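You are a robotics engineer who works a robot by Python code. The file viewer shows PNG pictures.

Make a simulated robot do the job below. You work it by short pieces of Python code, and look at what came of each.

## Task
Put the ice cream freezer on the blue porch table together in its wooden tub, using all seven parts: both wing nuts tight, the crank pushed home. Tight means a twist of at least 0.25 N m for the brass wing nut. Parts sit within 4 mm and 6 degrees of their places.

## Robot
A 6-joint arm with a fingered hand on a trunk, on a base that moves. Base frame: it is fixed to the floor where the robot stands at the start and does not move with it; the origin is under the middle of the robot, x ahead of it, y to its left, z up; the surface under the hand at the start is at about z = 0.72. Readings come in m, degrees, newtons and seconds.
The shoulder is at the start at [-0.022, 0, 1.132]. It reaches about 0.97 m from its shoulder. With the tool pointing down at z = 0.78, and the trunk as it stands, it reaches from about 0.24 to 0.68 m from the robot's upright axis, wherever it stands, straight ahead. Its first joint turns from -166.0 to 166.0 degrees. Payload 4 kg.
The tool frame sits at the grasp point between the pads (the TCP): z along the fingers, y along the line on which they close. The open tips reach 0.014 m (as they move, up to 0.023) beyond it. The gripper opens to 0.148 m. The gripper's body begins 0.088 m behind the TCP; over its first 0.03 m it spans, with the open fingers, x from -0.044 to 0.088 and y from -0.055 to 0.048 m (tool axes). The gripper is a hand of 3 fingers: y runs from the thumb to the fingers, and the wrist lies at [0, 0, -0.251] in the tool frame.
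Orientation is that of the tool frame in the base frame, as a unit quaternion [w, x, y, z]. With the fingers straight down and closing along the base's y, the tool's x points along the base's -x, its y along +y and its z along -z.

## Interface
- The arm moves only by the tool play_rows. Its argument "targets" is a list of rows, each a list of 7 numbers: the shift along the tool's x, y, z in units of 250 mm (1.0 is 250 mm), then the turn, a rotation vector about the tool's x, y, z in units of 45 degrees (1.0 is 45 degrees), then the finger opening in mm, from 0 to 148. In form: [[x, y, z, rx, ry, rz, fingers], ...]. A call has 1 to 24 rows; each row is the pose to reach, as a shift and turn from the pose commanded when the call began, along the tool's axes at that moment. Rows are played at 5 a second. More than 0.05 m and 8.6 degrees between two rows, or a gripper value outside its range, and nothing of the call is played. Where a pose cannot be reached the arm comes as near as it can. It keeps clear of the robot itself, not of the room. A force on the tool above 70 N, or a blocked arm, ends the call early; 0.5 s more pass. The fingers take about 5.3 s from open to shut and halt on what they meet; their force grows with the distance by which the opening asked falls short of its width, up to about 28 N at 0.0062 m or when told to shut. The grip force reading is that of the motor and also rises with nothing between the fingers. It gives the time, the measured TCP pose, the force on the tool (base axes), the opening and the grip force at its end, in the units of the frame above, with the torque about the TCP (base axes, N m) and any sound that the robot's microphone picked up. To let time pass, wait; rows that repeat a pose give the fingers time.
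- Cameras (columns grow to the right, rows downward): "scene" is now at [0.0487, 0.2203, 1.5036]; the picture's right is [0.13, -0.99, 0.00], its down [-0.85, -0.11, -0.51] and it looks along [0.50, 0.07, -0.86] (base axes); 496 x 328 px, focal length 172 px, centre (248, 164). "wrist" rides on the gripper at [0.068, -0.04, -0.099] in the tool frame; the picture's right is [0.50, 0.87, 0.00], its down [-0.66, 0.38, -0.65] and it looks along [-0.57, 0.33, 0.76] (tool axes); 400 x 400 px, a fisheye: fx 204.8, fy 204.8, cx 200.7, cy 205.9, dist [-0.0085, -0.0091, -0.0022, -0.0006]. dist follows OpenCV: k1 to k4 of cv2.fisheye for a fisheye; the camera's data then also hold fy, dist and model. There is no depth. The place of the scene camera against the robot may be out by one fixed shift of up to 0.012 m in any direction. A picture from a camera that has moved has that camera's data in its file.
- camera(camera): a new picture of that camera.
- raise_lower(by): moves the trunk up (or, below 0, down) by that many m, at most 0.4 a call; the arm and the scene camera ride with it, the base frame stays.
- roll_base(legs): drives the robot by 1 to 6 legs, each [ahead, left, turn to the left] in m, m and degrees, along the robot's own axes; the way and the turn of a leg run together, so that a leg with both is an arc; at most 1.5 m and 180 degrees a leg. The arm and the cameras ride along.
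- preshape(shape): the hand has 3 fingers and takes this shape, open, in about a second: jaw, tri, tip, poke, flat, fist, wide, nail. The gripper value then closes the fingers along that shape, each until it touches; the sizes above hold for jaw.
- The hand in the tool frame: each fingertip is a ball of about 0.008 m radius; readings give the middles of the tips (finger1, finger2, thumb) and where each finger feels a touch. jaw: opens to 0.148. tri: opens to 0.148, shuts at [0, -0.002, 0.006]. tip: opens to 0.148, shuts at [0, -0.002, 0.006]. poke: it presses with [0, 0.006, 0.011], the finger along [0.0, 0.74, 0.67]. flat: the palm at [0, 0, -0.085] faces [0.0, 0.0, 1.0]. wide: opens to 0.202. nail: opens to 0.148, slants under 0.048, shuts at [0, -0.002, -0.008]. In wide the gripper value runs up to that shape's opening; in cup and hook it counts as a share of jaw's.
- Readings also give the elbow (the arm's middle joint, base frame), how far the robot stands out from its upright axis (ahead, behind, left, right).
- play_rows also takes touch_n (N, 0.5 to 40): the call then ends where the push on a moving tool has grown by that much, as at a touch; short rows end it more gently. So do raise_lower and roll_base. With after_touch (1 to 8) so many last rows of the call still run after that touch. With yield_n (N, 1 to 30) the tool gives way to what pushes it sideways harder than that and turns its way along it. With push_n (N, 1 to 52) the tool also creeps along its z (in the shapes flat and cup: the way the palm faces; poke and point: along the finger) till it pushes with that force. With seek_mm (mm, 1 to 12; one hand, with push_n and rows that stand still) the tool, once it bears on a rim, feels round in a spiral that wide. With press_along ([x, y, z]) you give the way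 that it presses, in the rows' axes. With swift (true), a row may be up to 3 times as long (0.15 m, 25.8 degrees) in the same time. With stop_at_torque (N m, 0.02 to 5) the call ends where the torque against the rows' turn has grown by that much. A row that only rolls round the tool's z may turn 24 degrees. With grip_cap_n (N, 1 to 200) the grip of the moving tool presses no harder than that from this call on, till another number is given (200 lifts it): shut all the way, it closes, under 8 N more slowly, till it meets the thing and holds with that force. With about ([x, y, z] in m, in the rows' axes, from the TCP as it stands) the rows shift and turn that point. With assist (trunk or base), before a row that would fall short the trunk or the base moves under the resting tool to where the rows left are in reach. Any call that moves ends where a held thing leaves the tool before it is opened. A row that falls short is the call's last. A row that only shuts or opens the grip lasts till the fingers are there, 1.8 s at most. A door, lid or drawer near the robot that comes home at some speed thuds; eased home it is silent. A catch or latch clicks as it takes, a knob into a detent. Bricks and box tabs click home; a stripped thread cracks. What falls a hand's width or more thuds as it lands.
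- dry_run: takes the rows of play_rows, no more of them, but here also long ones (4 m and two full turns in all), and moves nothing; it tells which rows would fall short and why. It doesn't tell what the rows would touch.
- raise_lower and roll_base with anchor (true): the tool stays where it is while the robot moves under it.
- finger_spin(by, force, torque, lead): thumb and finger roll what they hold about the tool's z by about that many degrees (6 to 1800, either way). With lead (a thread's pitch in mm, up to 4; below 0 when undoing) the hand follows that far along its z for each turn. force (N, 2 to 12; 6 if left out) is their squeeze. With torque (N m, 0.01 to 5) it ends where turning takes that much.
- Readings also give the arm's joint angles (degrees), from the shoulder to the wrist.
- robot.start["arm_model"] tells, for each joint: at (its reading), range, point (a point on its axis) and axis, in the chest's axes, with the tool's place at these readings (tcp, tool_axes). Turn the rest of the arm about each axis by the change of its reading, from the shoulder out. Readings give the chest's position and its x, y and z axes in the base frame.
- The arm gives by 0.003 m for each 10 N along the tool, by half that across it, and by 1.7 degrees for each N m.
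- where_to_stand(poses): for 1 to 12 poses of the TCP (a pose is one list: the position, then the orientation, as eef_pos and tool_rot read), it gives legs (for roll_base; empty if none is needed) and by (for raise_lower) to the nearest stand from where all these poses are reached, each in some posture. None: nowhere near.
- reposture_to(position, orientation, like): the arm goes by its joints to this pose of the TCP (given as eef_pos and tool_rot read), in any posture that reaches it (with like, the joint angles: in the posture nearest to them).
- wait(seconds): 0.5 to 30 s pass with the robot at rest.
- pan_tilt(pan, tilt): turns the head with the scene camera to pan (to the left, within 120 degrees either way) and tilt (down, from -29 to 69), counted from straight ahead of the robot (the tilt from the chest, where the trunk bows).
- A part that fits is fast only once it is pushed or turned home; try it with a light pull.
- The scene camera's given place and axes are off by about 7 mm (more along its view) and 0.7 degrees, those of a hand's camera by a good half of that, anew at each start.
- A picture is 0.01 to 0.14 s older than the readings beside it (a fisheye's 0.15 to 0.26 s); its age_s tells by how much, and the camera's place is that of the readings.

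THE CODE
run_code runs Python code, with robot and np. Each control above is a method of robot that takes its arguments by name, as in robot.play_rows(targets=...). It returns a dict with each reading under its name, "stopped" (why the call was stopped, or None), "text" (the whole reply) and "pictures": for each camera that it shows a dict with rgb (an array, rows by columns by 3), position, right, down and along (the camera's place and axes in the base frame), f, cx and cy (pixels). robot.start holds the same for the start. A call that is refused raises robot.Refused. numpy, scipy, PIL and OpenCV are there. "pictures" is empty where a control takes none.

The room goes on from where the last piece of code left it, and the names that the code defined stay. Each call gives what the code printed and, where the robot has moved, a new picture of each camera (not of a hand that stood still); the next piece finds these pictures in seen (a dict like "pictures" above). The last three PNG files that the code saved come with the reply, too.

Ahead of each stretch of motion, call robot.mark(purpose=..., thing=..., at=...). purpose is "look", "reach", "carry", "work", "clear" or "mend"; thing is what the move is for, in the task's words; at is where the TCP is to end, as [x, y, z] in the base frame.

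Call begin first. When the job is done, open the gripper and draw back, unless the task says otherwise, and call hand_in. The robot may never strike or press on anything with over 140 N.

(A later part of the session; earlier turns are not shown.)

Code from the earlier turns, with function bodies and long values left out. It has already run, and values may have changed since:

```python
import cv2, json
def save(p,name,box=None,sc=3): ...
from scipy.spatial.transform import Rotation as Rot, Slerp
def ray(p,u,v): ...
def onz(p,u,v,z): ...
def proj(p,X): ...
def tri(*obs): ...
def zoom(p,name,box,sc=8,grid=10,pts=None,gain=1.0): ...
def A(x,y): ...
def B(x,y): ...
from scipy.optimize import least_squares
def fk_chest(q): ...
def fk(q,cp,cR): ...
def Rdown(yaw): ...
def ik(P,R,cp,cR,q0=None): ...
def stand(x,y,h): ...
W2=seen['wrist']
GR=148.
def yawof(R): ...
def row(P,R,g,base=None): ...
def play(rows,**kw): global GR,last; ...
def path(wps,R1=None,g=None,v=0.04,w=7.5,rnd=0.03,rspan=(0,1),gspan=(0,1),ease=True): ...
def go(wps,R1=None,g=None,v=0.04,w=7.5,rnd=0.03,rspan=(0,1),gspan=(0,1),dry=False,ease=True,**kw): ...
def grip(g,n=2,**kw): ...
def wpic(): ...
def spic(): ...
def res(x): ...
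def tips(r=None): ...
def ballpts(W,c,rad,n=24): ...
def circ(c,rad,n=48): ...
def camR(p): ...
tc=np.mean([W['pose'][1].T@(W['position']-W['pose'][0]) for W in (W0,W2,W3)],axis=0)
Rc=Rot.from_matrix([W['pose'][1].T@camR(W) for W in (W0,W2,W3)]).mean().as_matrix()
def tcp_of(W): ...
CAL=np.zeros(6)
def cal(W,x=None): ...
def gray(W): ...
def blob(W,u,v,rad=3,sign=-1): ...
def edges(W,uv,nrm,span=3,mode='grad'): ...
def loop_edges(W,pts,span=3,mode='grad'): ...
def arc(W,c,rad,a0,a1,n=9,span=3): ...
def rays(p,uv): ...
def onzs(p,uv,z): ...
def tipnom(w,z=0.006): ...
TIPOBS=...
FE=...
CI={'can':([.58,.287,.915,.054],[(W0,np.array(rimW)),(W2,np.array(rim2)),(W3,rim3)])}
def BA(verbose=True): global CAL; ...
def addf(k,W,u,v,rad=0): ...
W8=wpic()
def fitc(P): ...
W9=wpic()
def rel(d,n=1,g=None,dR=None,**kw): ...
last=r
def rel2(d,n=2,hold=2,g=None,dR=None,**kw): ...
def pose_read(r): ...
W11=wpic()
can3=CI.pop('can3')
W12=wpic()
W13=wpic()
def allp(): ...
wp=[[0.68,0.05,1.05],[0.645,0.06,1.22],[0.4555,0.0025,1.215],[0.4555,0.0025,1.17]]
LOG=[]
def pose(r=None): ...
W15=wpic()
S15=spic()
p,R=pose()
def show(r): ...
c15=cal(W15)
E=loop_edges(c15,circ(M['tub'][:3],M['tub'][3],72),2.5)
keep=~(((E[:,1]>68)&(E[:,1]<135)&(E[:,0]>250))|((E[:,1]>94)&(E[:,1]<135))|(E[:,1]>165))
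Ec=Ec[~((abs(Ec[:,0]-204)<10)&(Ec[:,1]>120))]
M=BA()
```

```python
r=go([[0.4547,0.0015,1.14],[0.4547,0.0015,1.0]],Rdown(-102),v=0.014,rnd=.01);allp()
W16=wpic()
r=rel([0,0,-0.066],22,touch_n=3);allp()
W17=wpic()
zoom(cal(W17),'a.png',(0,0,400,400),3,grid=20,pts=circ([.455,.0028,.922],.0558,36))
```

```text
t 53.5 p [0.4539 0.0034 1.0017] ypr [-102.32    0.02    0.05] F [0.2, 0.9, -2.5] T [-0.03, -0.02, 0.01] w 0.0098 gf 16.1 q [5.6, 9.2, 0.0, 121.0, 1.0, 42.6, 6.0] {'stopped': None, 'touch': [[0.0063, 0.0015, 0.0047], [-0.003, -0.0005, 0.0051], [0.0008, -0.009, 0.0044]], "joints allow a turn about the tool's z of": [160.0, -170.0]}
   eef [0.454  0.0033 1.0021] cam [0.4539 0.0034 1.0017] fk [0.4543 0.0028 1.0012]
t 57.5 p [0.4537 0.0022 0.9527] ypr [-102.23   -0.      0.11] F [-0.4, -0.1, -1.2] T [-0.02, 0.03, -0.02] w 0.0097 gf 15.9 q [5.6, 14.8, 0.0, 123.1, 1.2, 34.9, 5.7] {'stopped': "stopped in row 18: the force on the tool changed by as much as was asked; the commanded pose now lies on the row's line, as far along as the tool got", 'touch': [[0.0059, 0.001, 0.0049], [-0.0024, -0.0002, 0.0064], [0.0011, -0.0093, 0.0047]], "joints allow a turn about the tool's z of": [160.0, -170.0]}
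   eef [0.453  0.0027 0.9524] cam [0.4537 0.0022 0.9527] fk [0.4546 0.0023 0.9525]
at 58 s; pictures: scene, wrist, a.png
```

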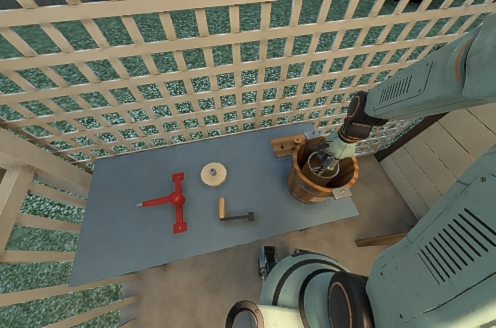

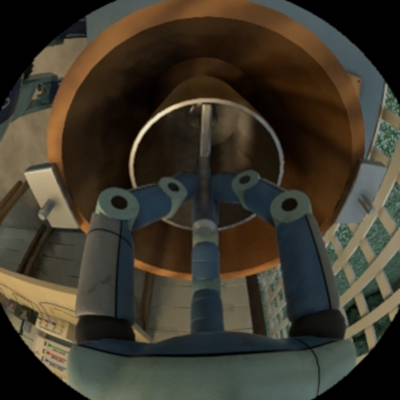

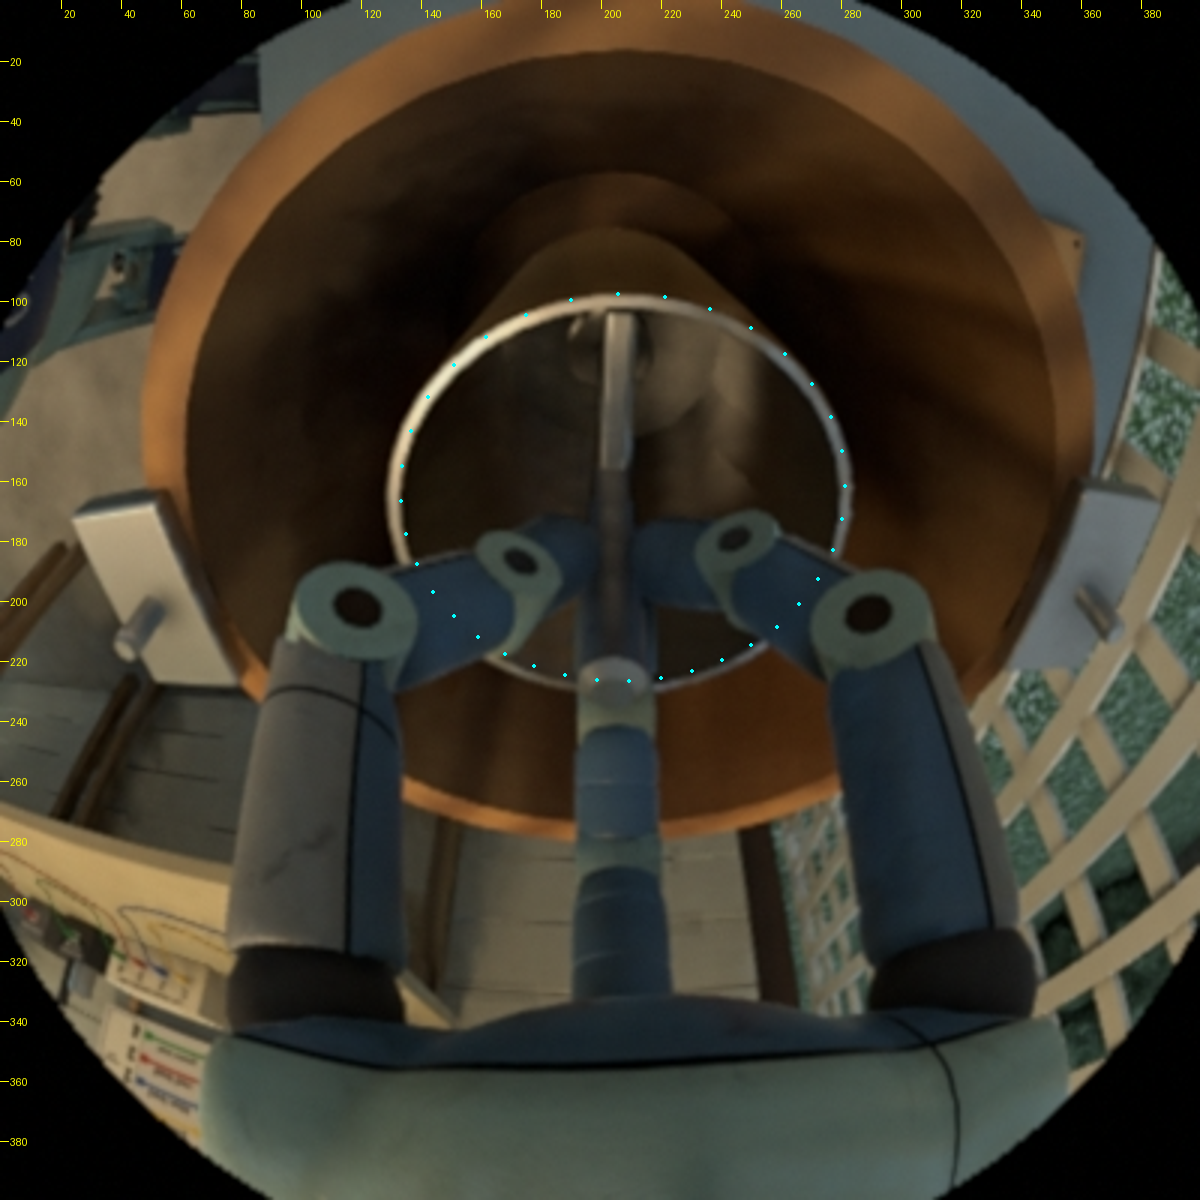

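```python
r=rel2([0.0005,0,-0.003],2)
robot.mark(purpose="clear",thing="dasher",at=[0.454,0.002,1.03])
r=grip(50,1)
W18=wpic()
r=go([[0.454,0.002,1.03]],Rdown(-102),v=0.02)
W19=wpic()
zoom(cal(W18),'a.png',(100,60,310,260),5,grid=20,pts=[[.4547,.002,.974]]);zoom(cal(W19),'b.png',(0,0,400,300),4,grid=20,pts=[[.4547,.002,.974]])
```

```text
t 58.4 p [0.4549 0.002  0.9523] ypr [-102.22    0.06    0.16] F [-0.4, 0.4, 5.3] T [-0.01, 0.02, 0.01] w 0.0097 gf 15.8 q [5.6, 15.0, 0.0, 122.9, 1.2, 34.8, 5.7] {'stopped': None, 'mean force': [0.41, 0.1, 5.25], 'touch': [[0.0051, 0.0006, 0.0057], [-0.0024, 0.0006, 0.0046], [0.0012, -0.0088, 0.0054]], "joints allow a turn about the tool's z of": [160.0, -170.0]}
t 60.4 p [0.4547 0.002  0.9517] ypr [-102.22    0.05    0.11] F [-0.4, 0.2, -0.2] T [-0.05, 0.0, -0.03] w 0.0509 gf 0.0 q [5.6, 15.0, 0.0, 123.0, 1.2, 34.8, 5.7] {'stopped': None, 'mean force': [-0.08, -0.01, 0.21], "joints allow a turn about the tool's z of": [160.0, -170.0]}
t 62.1 p [0.4544 0.0013 1.0262] ypr [-101.93   -0.09   -0.18] F [0.3, -1.1, -0.3] T [-0.02, 0.02, 0.0] w 0.0509 gf 0.0 q [5.9, 6.8, 0.0, 119.2, 0.9, 47.0, 5.5] {'stopped': None, "joints allow a turn about the tool's z of": [160.0, -170.0]}
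at 62 s; pictures: scene, wrist, a.png, b.png
```

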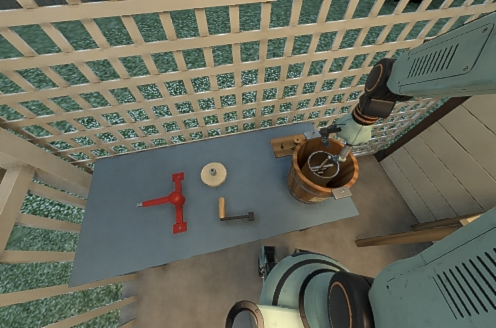

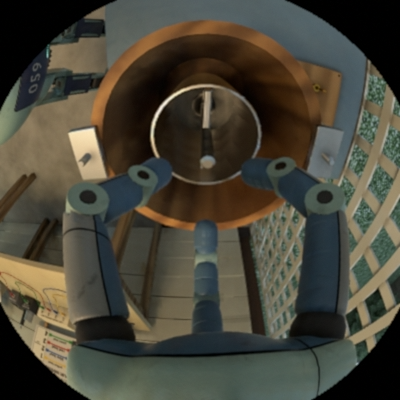

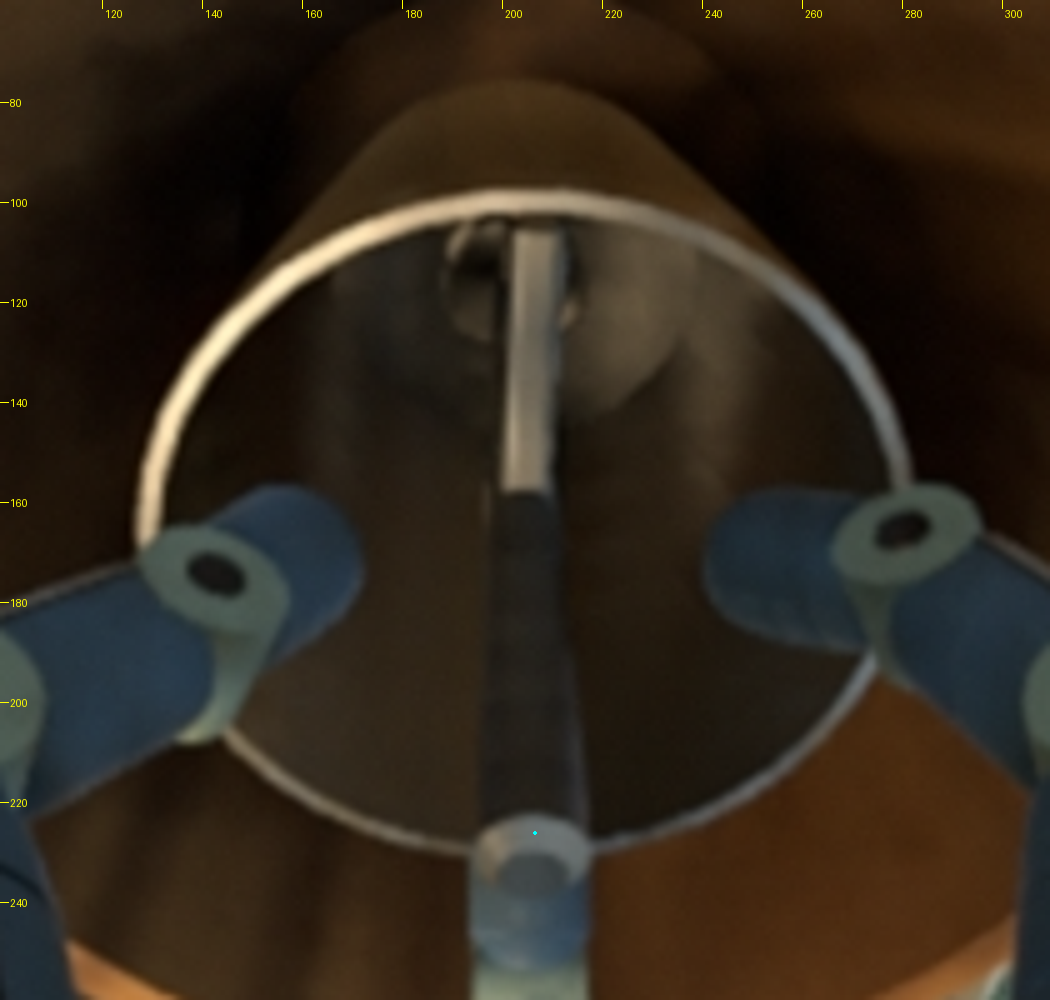

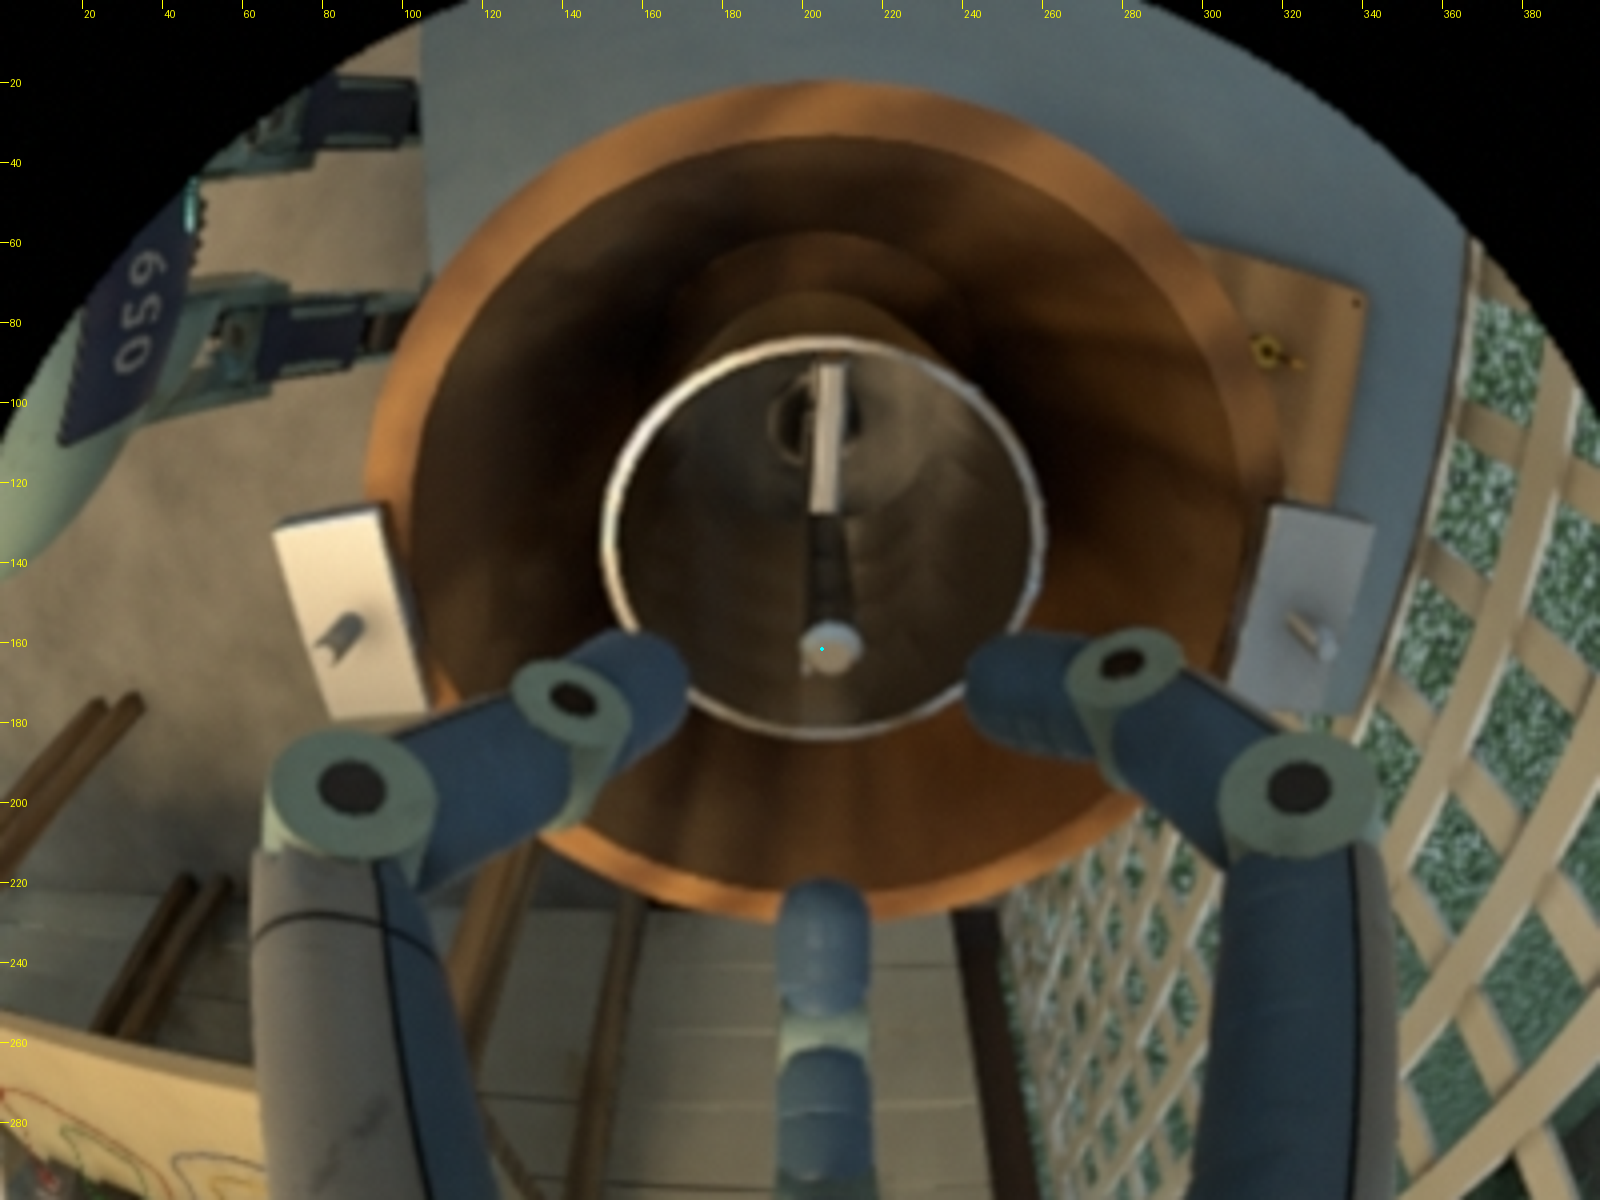

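```python
import re
def cmdp():
    t=robot.dry_run(targets=[[0.,0.,0.,0.,0.,0.,float(GR)]])['text'];a=np.array(json.loads(re.search(r'\[\[.*\]\]',t).group(0)))
    return a.mean(0)-pose()[1]@np.mean(last['fingertips'],axis=0)
def allp():
    pose();L=LOG[-1];print('   eef',L[0][0],'fk',L[1][0],'cam',L[2][0],'cmd',cmdp())
allp()
robot.mark(purpose="reach",thing="lid",at=[0.461,0.4605,0.755])
r=go([[0.458,0.2,1.03],[0.461,0.4605,0.88],[0.461,0.4605,0.805]],Rdown(-102),v=0.04);allp()
W20=wpic()
zoom(cal(W20),'a.png',(100,60,310,260),5,grid=20,pts=[M['lid']])
zoom(W19,'b.png',(60,120,120,190),12);zoom(W19,'c.png',(295,120,355,190),12,gain=1.3)
```

```text
eef [0.454  0.0009 1.0261] fk [0.4545 0.0009 1.0266] cam [0.4546 0.0023 1.0257] cmd [0.4541 0.003  1.0283]
t 66.0 p [0.4594 0.4616 0.8057] ypr [-102.02    0.05   -0.03] F [0.2, 0.7, -0.2] T [-0.02, 0.0, 0.0] w 0.0509 gf 0.1 q [-45.4, 52.9, 0.0, 82.6, -7.9, 39.7, 63.4] {'stopped': None, "joints allow a turn about the tool's z of": [110.0, -230.0]}
   eef [0.4594 0.4621 0.8067] fk [0.4597 0.4616 0.805 ] cam [0.4592 0.4612 0.8054] cmd [0.4594 0.4623 0.807 ]
at 66 s; pictures: scene, wrist, a.png, b.png, c.png
```

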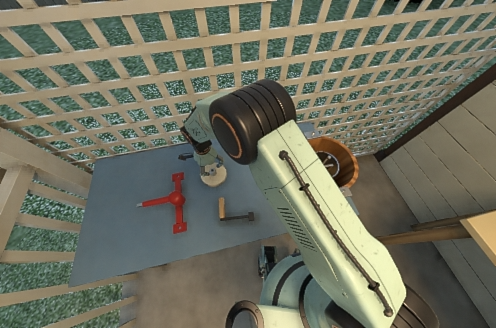

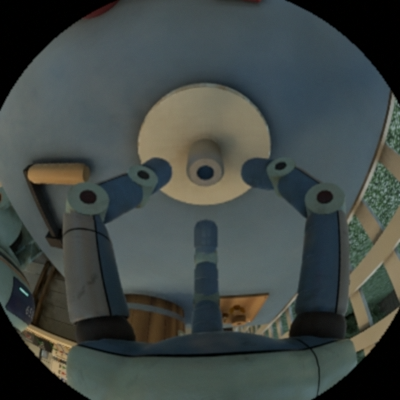

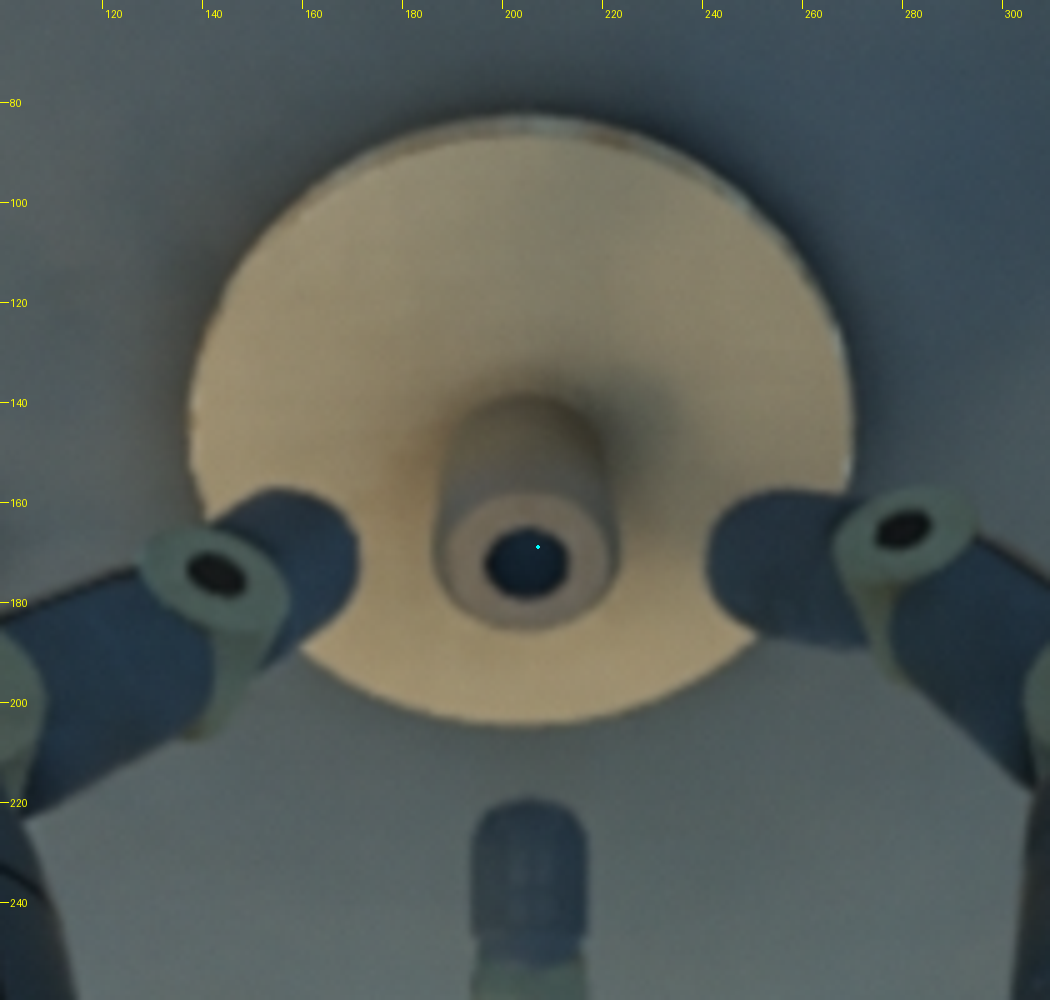

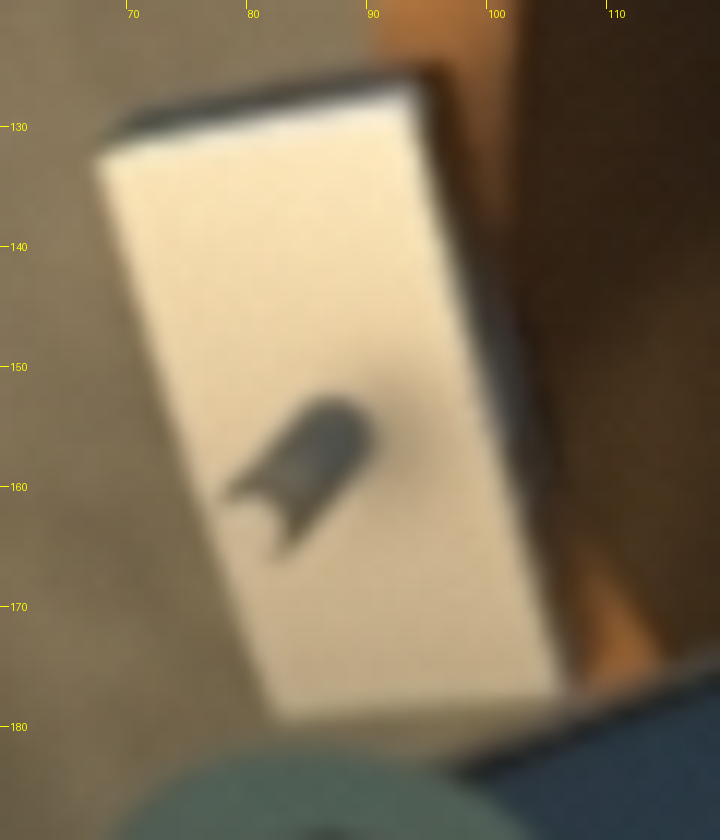

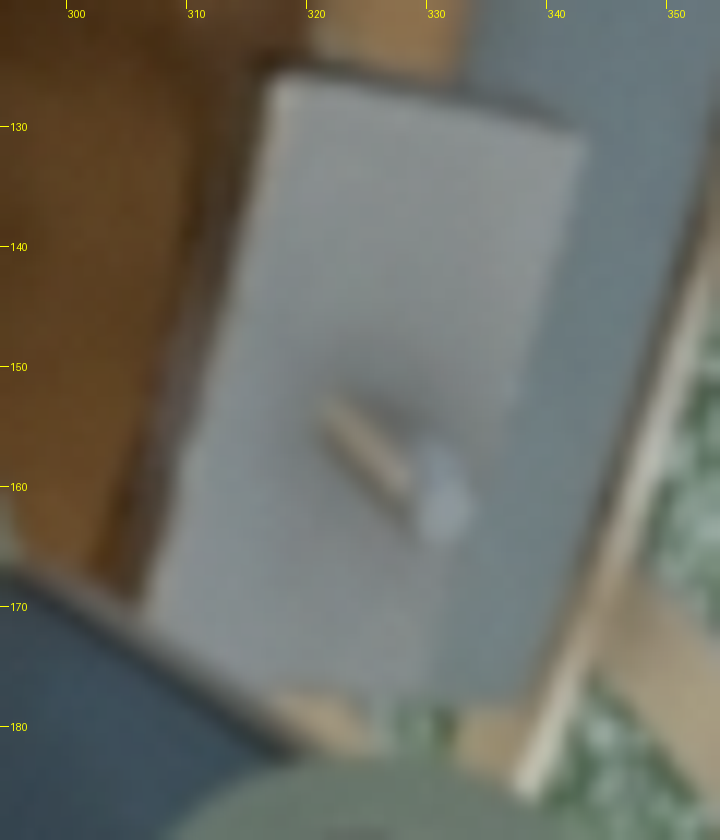

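```python
PIC={}
def cal(W,x=None,d=None):
    x=CAL if x is None else x;W=W.get('raw',W);R=camR(W);o=dict(W);o['raw']=W
    d=PIC.get(id(W),np.zeros(6)) if d is None else d;x=x+d
    o['position']=W['position']+R@x[:3];R=R@Rot.from_rotvec(x[3:6]).as_matrix()
    o['right'],o['down'],o['along']=R.T;return o
def crays(W,uv): return rays(W,np.atleast_2d(uv))@camR(W)
def BA(verbose=True):
    global CAL
    ks=[k for k in FE if len(FE[k])>1];cs=list(CI)
    Ws={id(o[0]):o[0] for L in [FE[k] for k in ks]+[CI[k][1] for k in cs] for o in L};ids=list(Ws);wi={k:i for i,k in enumerate(ids)}
    P0=np.array([Ws[k]['position'] for k in ids]);R0=np.array([camR(Ws[k]) for k in ids])
    fo=[(i,wi[id(W)],crays(W,[u,v])[0]) for i,k in enumerate(ks) for W,u,v in FE[k]]
    fi=np.array([o[0] for o in fo]);fw=np.array([o[1] for o in fo]);fd=np.array([o[2] for o in fo])
    co=[(i,wi[id(W)],d) for i,k in enumerate(cs) for W,uv in CI[k][1] for d in crays(W,uv)]
    ci=np.array([o[0] for o in co]);cw=np.array([o[1] for o in co]);cd=np.array([o[2] for o in co])
    to=[(Rc.T@(tp-tc),crays(W,uv)) for W,tp,uv in TIPOBS]
    a=7;b=a+3*len(ks);c=b+4*len(cs)
    x0=np.r_[CAL,0.0082,np.concatenate([tri(*[(cal(W),u,v) for W,u,v in FE[k]])[0] for k in ks]),np.concatenate([CI[k][0] for k in cs]),np.zeros(6*len(ids))]
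    def parts(x):
        D=x[c:].reshape(-1,6);X=D+x[:6];P=P0+np.einsum('nij,nj->ni',R0,X[:,:3]);R=R0@Rot.from_rotvec(X[:,3:]).as_matrix()
        pr=np.r_[x[:3]/.003,x[3:6]/np.radians(.35),(x[6]-.0085)/.0003,(D/([.0005]*3+[.0015]*3)).ravel()]*.4
        Rk=Rot.from_rotvec(x[3:6]).as_matrix();tt=[]
        for tp,d in to:
            e=tp-x[:3];L=np.linalg.norm(e);tt+=list(.2*205*(np.arccos(d@Rk.T@e/L)-np.arcsin(x[6]/L)))
        e=x[a:b].reshape(-1,3)[fi]-P[fw];e/=np.linalg.norm(e,axis=1)[:,None];fr=205*(e-np.einsum('nij,nj->ni',R[fw],fd))
        Y=x[b:c].reshape(-1,4)[ci];d=np.einsum('nij,nj->ni',R[cw],cd);t=(Y[:,2]-P[cw,2])/d[:,2];Q=P[cw]+d*t[:,None]
        cr=.5*205*(np.linalg.norm(Q[:,:2]-Y[:,:2],axis=1)-Y[:,3])/t
        return pr,np.array(tt),fr,cr
    f=least_squares(lambda x:np.concatenate([p.ravel() for p in parts(x)]),x0,x_scale=.001,loss='soft_l1',f_scale=.6)
    CAL=f.x[:6];sd=.4*np.sqrt(np.diag(np.linalg.inv(f.jac.T@f.jac)));o=parts(f.x)
    for k,d in zip(ids,f.x[c:].reshape(-1,6)): PIC[k]=d
    print('cal mm',CAL[:3]*1e3,'deg',np.degrees(CAL[3:]),'sd',sd[:3]*1e3,np.degrees(sd[3:6]),'pic rms',f.x[c:].reshape(-1,6).std(0)*1e3)
    out={k:f.x[a+3*i:a+3+3*i] for i,k in enumerate(ks)};out.update({k:f.x[b+4*i:b+4*i+4] for i,k in enumerate(cs)})
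    if verbose:
        for i,k in enumerate(ks):
            if verbose is True or k in verbose: print(k,out[k],'sd',np.round(sd[a+3*i:a+3*i+3]*1e3,1),np.round(np.linalg.norm(o[2][fi==i],axis=1),1))
        for i,k in enumerate(cs):
            if verbose is True or k in verbose: print(k,out[k],round(np.median(abs(o[3][ci==i])),2))
    return out
addf('lid',W20,205,172.2)
addf('studN',W19,80.2,163.3);addf('studF',W19,331.5,162);addf('pN1',W19,94,126.8);addf('pF1',W19,317,125.3);addf('pN2',W19,106.7,177.3)
addf('studN',W17,41.7,215.5);addf('studF',W17,371,211.5)
addf('sFL',W19,338.5,75,1.6);addf('sFL',W17,358.5,80.7,1.6);addf('nutA',W19,316.3,87.3,1.8)
FE['dtop2']=[(W19,207,163.8),(W18,206,235)]
c19=cal(W19);E=loop_edges(c19,circ(M['tub'][:3],M['tub'][3],72),2.5)
keep=((E[:,0]<290)&(E[:,1]<120))|((E[:,1]>212)&(abs(E[:,0]-205)>15));CI['tub'][1].append((W19,E[keep]))
Ec=loop_edges(c19,circ([.455,.002,.922],.056,24),4,'bright');Ec=Ec[(Ec[:,1]<152)|(Ec[:,1]>176)];can3[1].append((W19,Ec))
M=BA()
def go(wps,R1=None,g=None,v=0.04,w=7.5,rnd=0.03,rspan=(0,1),gspan=(0,.001),dry=False,ease=True,**kw):
    T=path(wps,R1,g,v,w,rnd,rspan,gspan,ease);base=(cmdp(),pose()[1])
    if dry:
        k=int(np.ceil(len(T)/24));print(len(T),robot.dry_run(targets=[[float(x) for x in row(*t)] for t in T[::-1][::k][::-1]])['text']);return T
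    nc=int(np.ceil(len(T)/24));k=int(np.ceil(len(T)/nc))
    for i in range(0,len(T),k):
        ch=T[i:i+k];r=play([row(*t,base=base) for t in ch],**kw);base=ch[-1][:2]
        if r['stopped']: break
    return r
c20=cal(W20)
for z in(.722,.726,.73): print(z,fitc(onzs(c20,np.array([(205,86.5),(137.5,145),(205,204.5),(269.5,145),(160,102),(250,102),(170,196),(240,195)]),z)))
```

```text
cal mm [-3.6441 -1.8628  1.2834] deg [0.3279 0.0711 0.229 ] sd [0.4001 0.6024 0.6955] [0.0765 0.0905 0.0684] pic rms [0.4585 0.4061 0.4334 0.8841 1.0262 1.2028]
lid [0.46   0.4589 0.7671] sd [0.5 0.6 1.2] [0.1 0.2 0.2 0. ]
ffar [0.4294 0.6329 0.7258] sd [0.8 1.9 1.9] [0.2 0.1 0.3 0.1 0.3 0.2]
fnear [0.1985 0.5549 0.7271] sd [1.7 4.3 6.4] [0.3 0.1 0.7]
sNL [0.5966 0.1503 0.7232] sd [0.6 0.5 1.6] [0.5 0.1 0.3 0.2 0.1 0.2 0.3]
sFL [0.6952 0.1839 0.7245] sd [1.1 0.6 1.7] [0.1 0.4 0.3 0.4 0.1 0.4]
sNR [ 0.6552 -0.0239  0.7237] sd [0.8 1.1 1.9] [0.3 0.1 0.2 0.1 0.2]
nutB [0.6485 0.0662 0.7318] sd [0.7 0.7 1.7] [0.2 0.1 0.2 0.2 0.3]
nutA [0.6522 0.1256 0.7325] sd [0.7 0.5 1.5] [0.1 0.2 0.2 0.3 0.1 0.1 0.1]
dtop [0.6964 0.0446 0.9542] sd [0.6 0.6 1.1] [0.3 0.4 0.4 0.3 0.3]
hold [0.697  0.0459 0.7437] sd [0.9 1.  3.4] [0.2 0.2 0.3]
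studN [ 0.3401 -0.0345  0.9678] sd [0.6 0.7 1.3] [0.2 0.7 0.4 0.2]
studF [0.5711 0.0418 0.9669] sd [0.5 0.4 0.9] [0.4 0.5 1.1 0.7 0.6 0.5]
pN1 [ 0.3447 -0.0029  0.9493] sd [0.5 0.4 1.1] [0.2 0.7 0.4 0.4 0.2]
pN2 [ 0.3632 -0.0566  0.9513] sd [0.5 0.9 1.8] [0.1 0.1 0.2 0.2]
pF1 [0.5466 0.0651 0.9485] sd [0.5 0.5 1. ] [0.6 0.2 0.9 0.3]
pF2 [0.5657 0.0102 0.95  ] sd [0.6 0.7 1.2] [0. 0.]
dtop2 [0.4539 0.0043 0.9832] sd [0.6 1.1 1.8] [0.2 0.1]
can [0.5845 0.2842 0.907  0.0554] 0.14
can2 [0.5223 0.2773 0.9062 0.0558] 0.09
tub [0.4554 0.0035 0.9442 0.1172] 0.12
can3 [0.4542 0.0031 0.9274 0.055 ] 0.04
0.722 (array([0.4618, 0.4542, 0.0655]), np.float64(0.00042))
0.726 (array([0.4612, 0.456 , 0.0641]), np.float64(0.00042))
0.73 (array([0.4605, 0.4578, 0.0627]), np.float64(0.00041))
at 66 s; pictures: none, as the robot has not moved
```

```python
L=M['lid']
r=go([[L[0],L[1],0.758]],Rdown(-102),v=0.014);allp()
r=grip(10,2,grip_cap_n=16);print(r['fingertips'])
W21=wpic()
if len(r.get('touch',[]))>=3 and 0.02<r['grip_width']<0.035:
    robot.mark(purpose="carry",thing="lid",at=[0.455,0.003,0.96])
    r=go([[L[0],L[1],0.84],[0.458,0.26,1.06],[0.455,0.003,1.06],[0.455,0.003,1.04]],Rdown(-102),v=0.04,rnd=.02);allp()
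W22=wpic()
zoom(W21,'a.png',(100,60,310,260),5,grid=20);zoom(W22,'b.png',(0,0,400,300),4,grid=20)
```

```text
t 67.6 p [0.4602 0.459  0.7575] ypr [-101.97    0.04    0.  ] F [0.6, 0.4, 0.7] T [0.06, -0.03, -0.01] w 0.0509 gf 0.0 q [-44.7, 58.3, 0.0, 80.8, -8.5, 36.1, 63.4] {'stopped': None, "joints allow a turn about the tool's z of": [110.0, -230.0]}
   eef [0.4604 0.4602 0.7581] fk [0.4607 0.4583 0.7569] cam [0.4593 0.4583 0.7574] cmd [0.4604 0.4583 0.758 ]
t 68.9 p [0.4599 0.4594 0.7571] ypr [-101.93    0.07    0.01] F [-0.2, -0.2, 0.6] T [-0.04, -0.01, -0.01] w 0.0281 gf 15.7 q [-44.8, 58.3, 0.0, 80.8, -8.5, 36.0, 63.4] {'stopped': None, 'mean force': [-0.16, -0.09, 0.2], 'touch': [[0.0143, 0.0097, 0.0056], [-0.0124, 0.008, 0.0045], [0.001, -0.0142, 0.0054]], "joints allow a turn about the tool's z of": [110.0, -230.0]}
[[0.0177, 0.0099, 0.0045], [-0.017, 0.0081, 0.0045], [0.0002, -0.0189, 0.0054]]
t 73.0 p [0.4556 0.002  1.0402] ypr [-101.96   -0.03   -0.03] F [-1.0, -0.4, -0.9] T [0.01, -0.02, 0.02] w 0.0288 gf 16.0 q [5.7, 5.7, 0.0, 118.0, 0.9, 49.2, 5.7] {'stopped': None, 'touch': [[0.0141, 0.009, 0.0057], [-0.0119, 0.0076, 0.0057], [0.001, -0.0143, 0.0044]], "joints allow a turn about the tool's z of": [160.0, -170.0]}
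   eef [0.4553 0.0015 1.0406] fk [0.4565 0.0023 1.0403] cam [0.4551 0.0021 1.0397] cmd [0.4554 0.0039 1.0412]
at 73 s; pictures: scene, wrist, a.png, b.png
```

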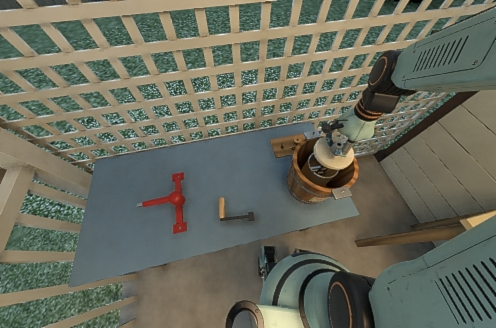

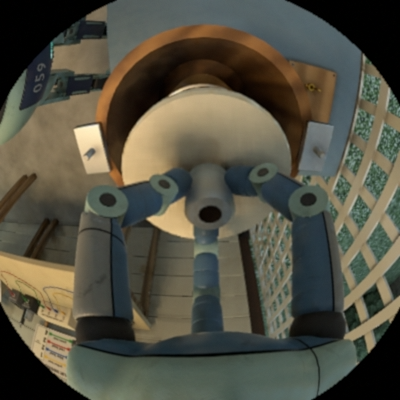

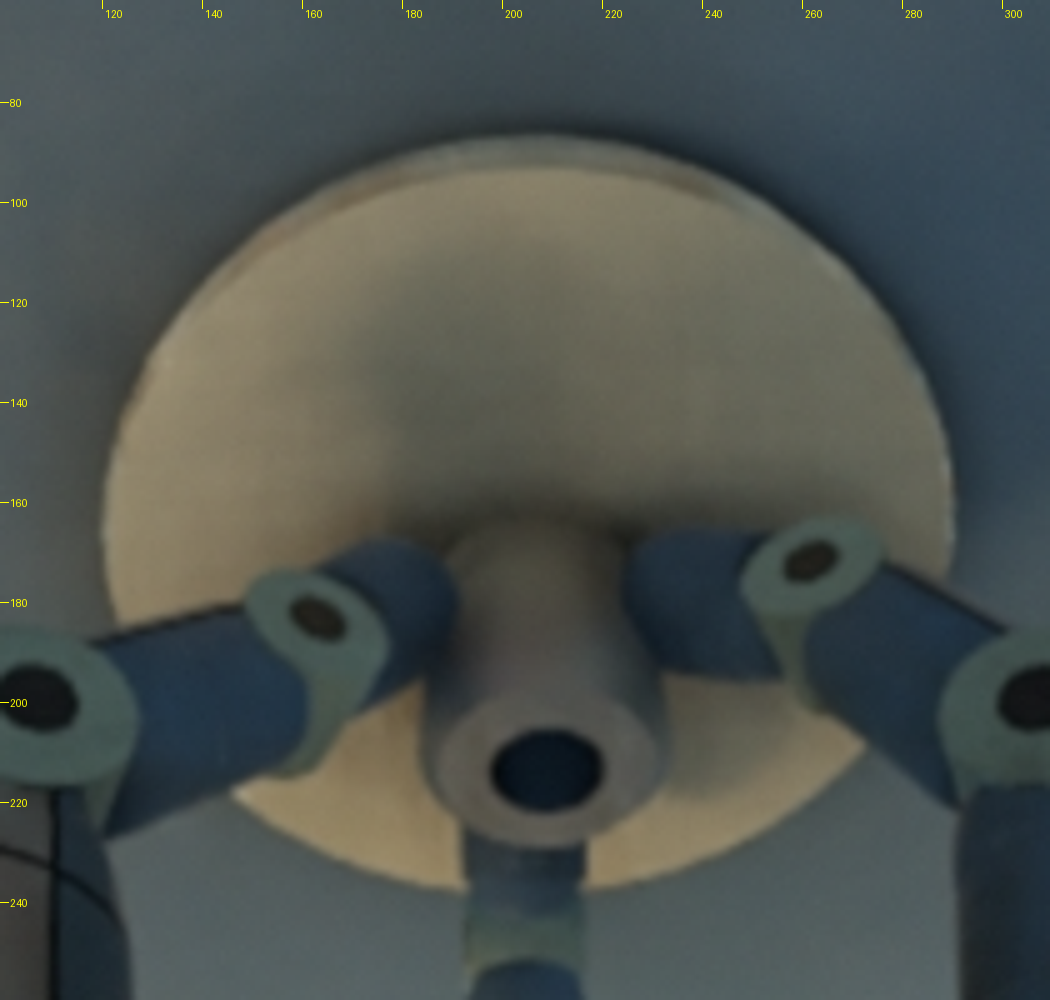

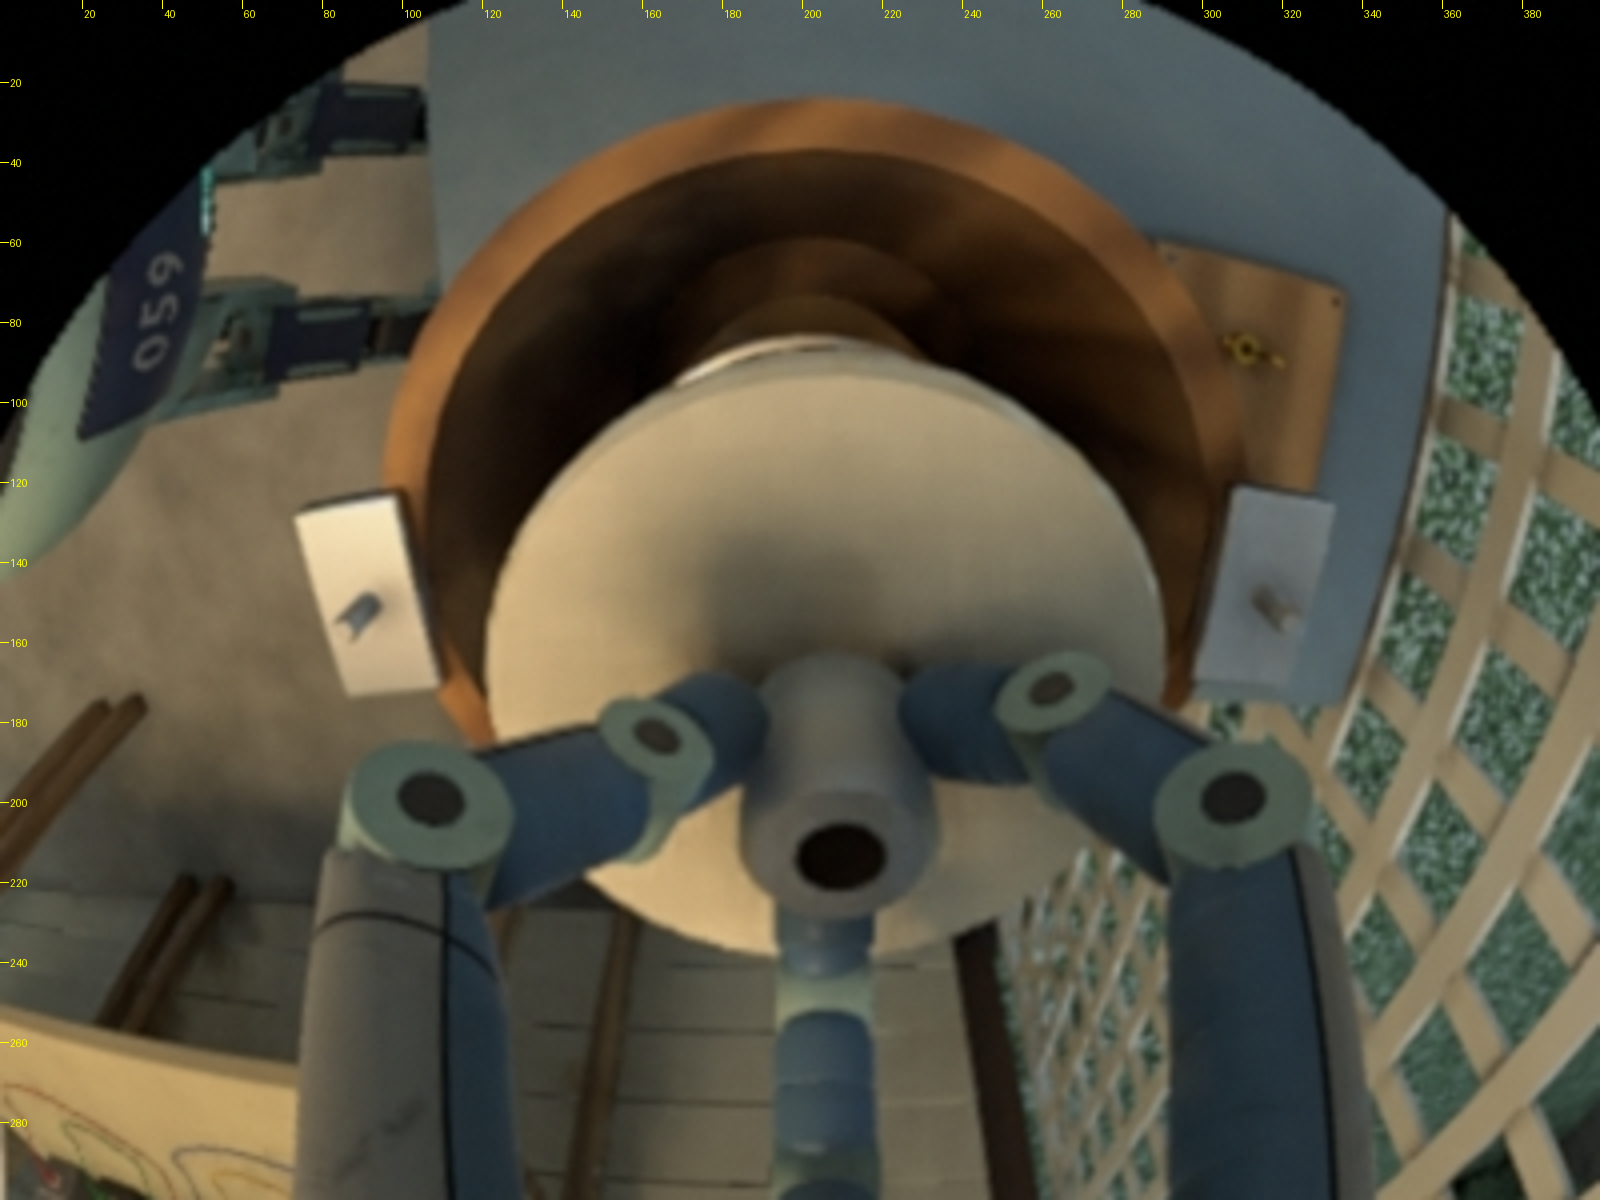

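```python
p,R=pose();pc=tcp_of(W22)[0]
h=onz(cal(W22),209.6,213.6,pc[2]+.010);off=h-pc;print('off',off,'dasher',onz(cal(W18),206,235,.977),onz(cal(W19),207,163.8,.977))
tx,ty=0.4547-off[0],0.0018-off[1]
r=go([[tx,ty,1.028]],Rdown(-102),v=0.006);allp()
r=rel([0,0,-0.08],20,touch_n=3);allp()
W23=wpic();zoom(W23,'b.png',(0,0,400,300),4,grid=20)
```

```text
off [ 0.0022 -0.0011  0.01  ] dasher [ 0.4562 -0.0023  0.977 ] [0.4552 0.0011 0.977 ]
t 74.3 p [0.4527 0.0014 1.0263] ypr [-101.95   -0.14   -0.02] F [-0.5, -0.4, -1.3] T [0.06, -0.02, -0.01] w 0.0287 gf 16.1 q [5.8, 6.5, 0.0, 119.6, 0.8, 46.8, 5.7] {'stopped': None, 'touch': [[0.0143, 0.0081, 0.0053], [-0.0116, 0.0083, 0.0051], [0.0008, -0.0137, 0.0048]], "joints allow a turn about the tool's z of": [160.0, -170.0]}
   eef [0.4534 0.0015 1.0267] fk [0.4528 0.0014 1.0268] cam [0.4519 0.0013 1.0254] cmd [0.4527 0.0029 1.0282]
t 79.0 p [0.4522 0.0026 0.9519] ypr [-101.99   -0.15   -0.06] F [1.1, 0.5, -0.4] T [0.02, 0.0, 0.01] w 0.0287 gf 15.7 q [5.5, 14.8, 0.0, 123.4, 0.9, 34.8, 5.8] {'stopped': "stopped in row 20: the force on the tool changed by as much as was asked; the commanded pose now lies on the row's line, as far along as the tool got", 'touch': [[0.0128, 0.0084, 0.0046], [-0.0128, 0.0078, 0.0044], [0.0006, -0.0142, 0.005]], "joints allow a turn about the tool's z of": [160.0, -170.0]}
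   eef [0.4527 0.0032 0.9528] fk [0.4524 0.0025 0.9513] cam [0.4516 0.0021 0.9515] cmd [0.4529 0.0029 0.9522]
at 79 s; pictures: scene, wrist, b.png
```

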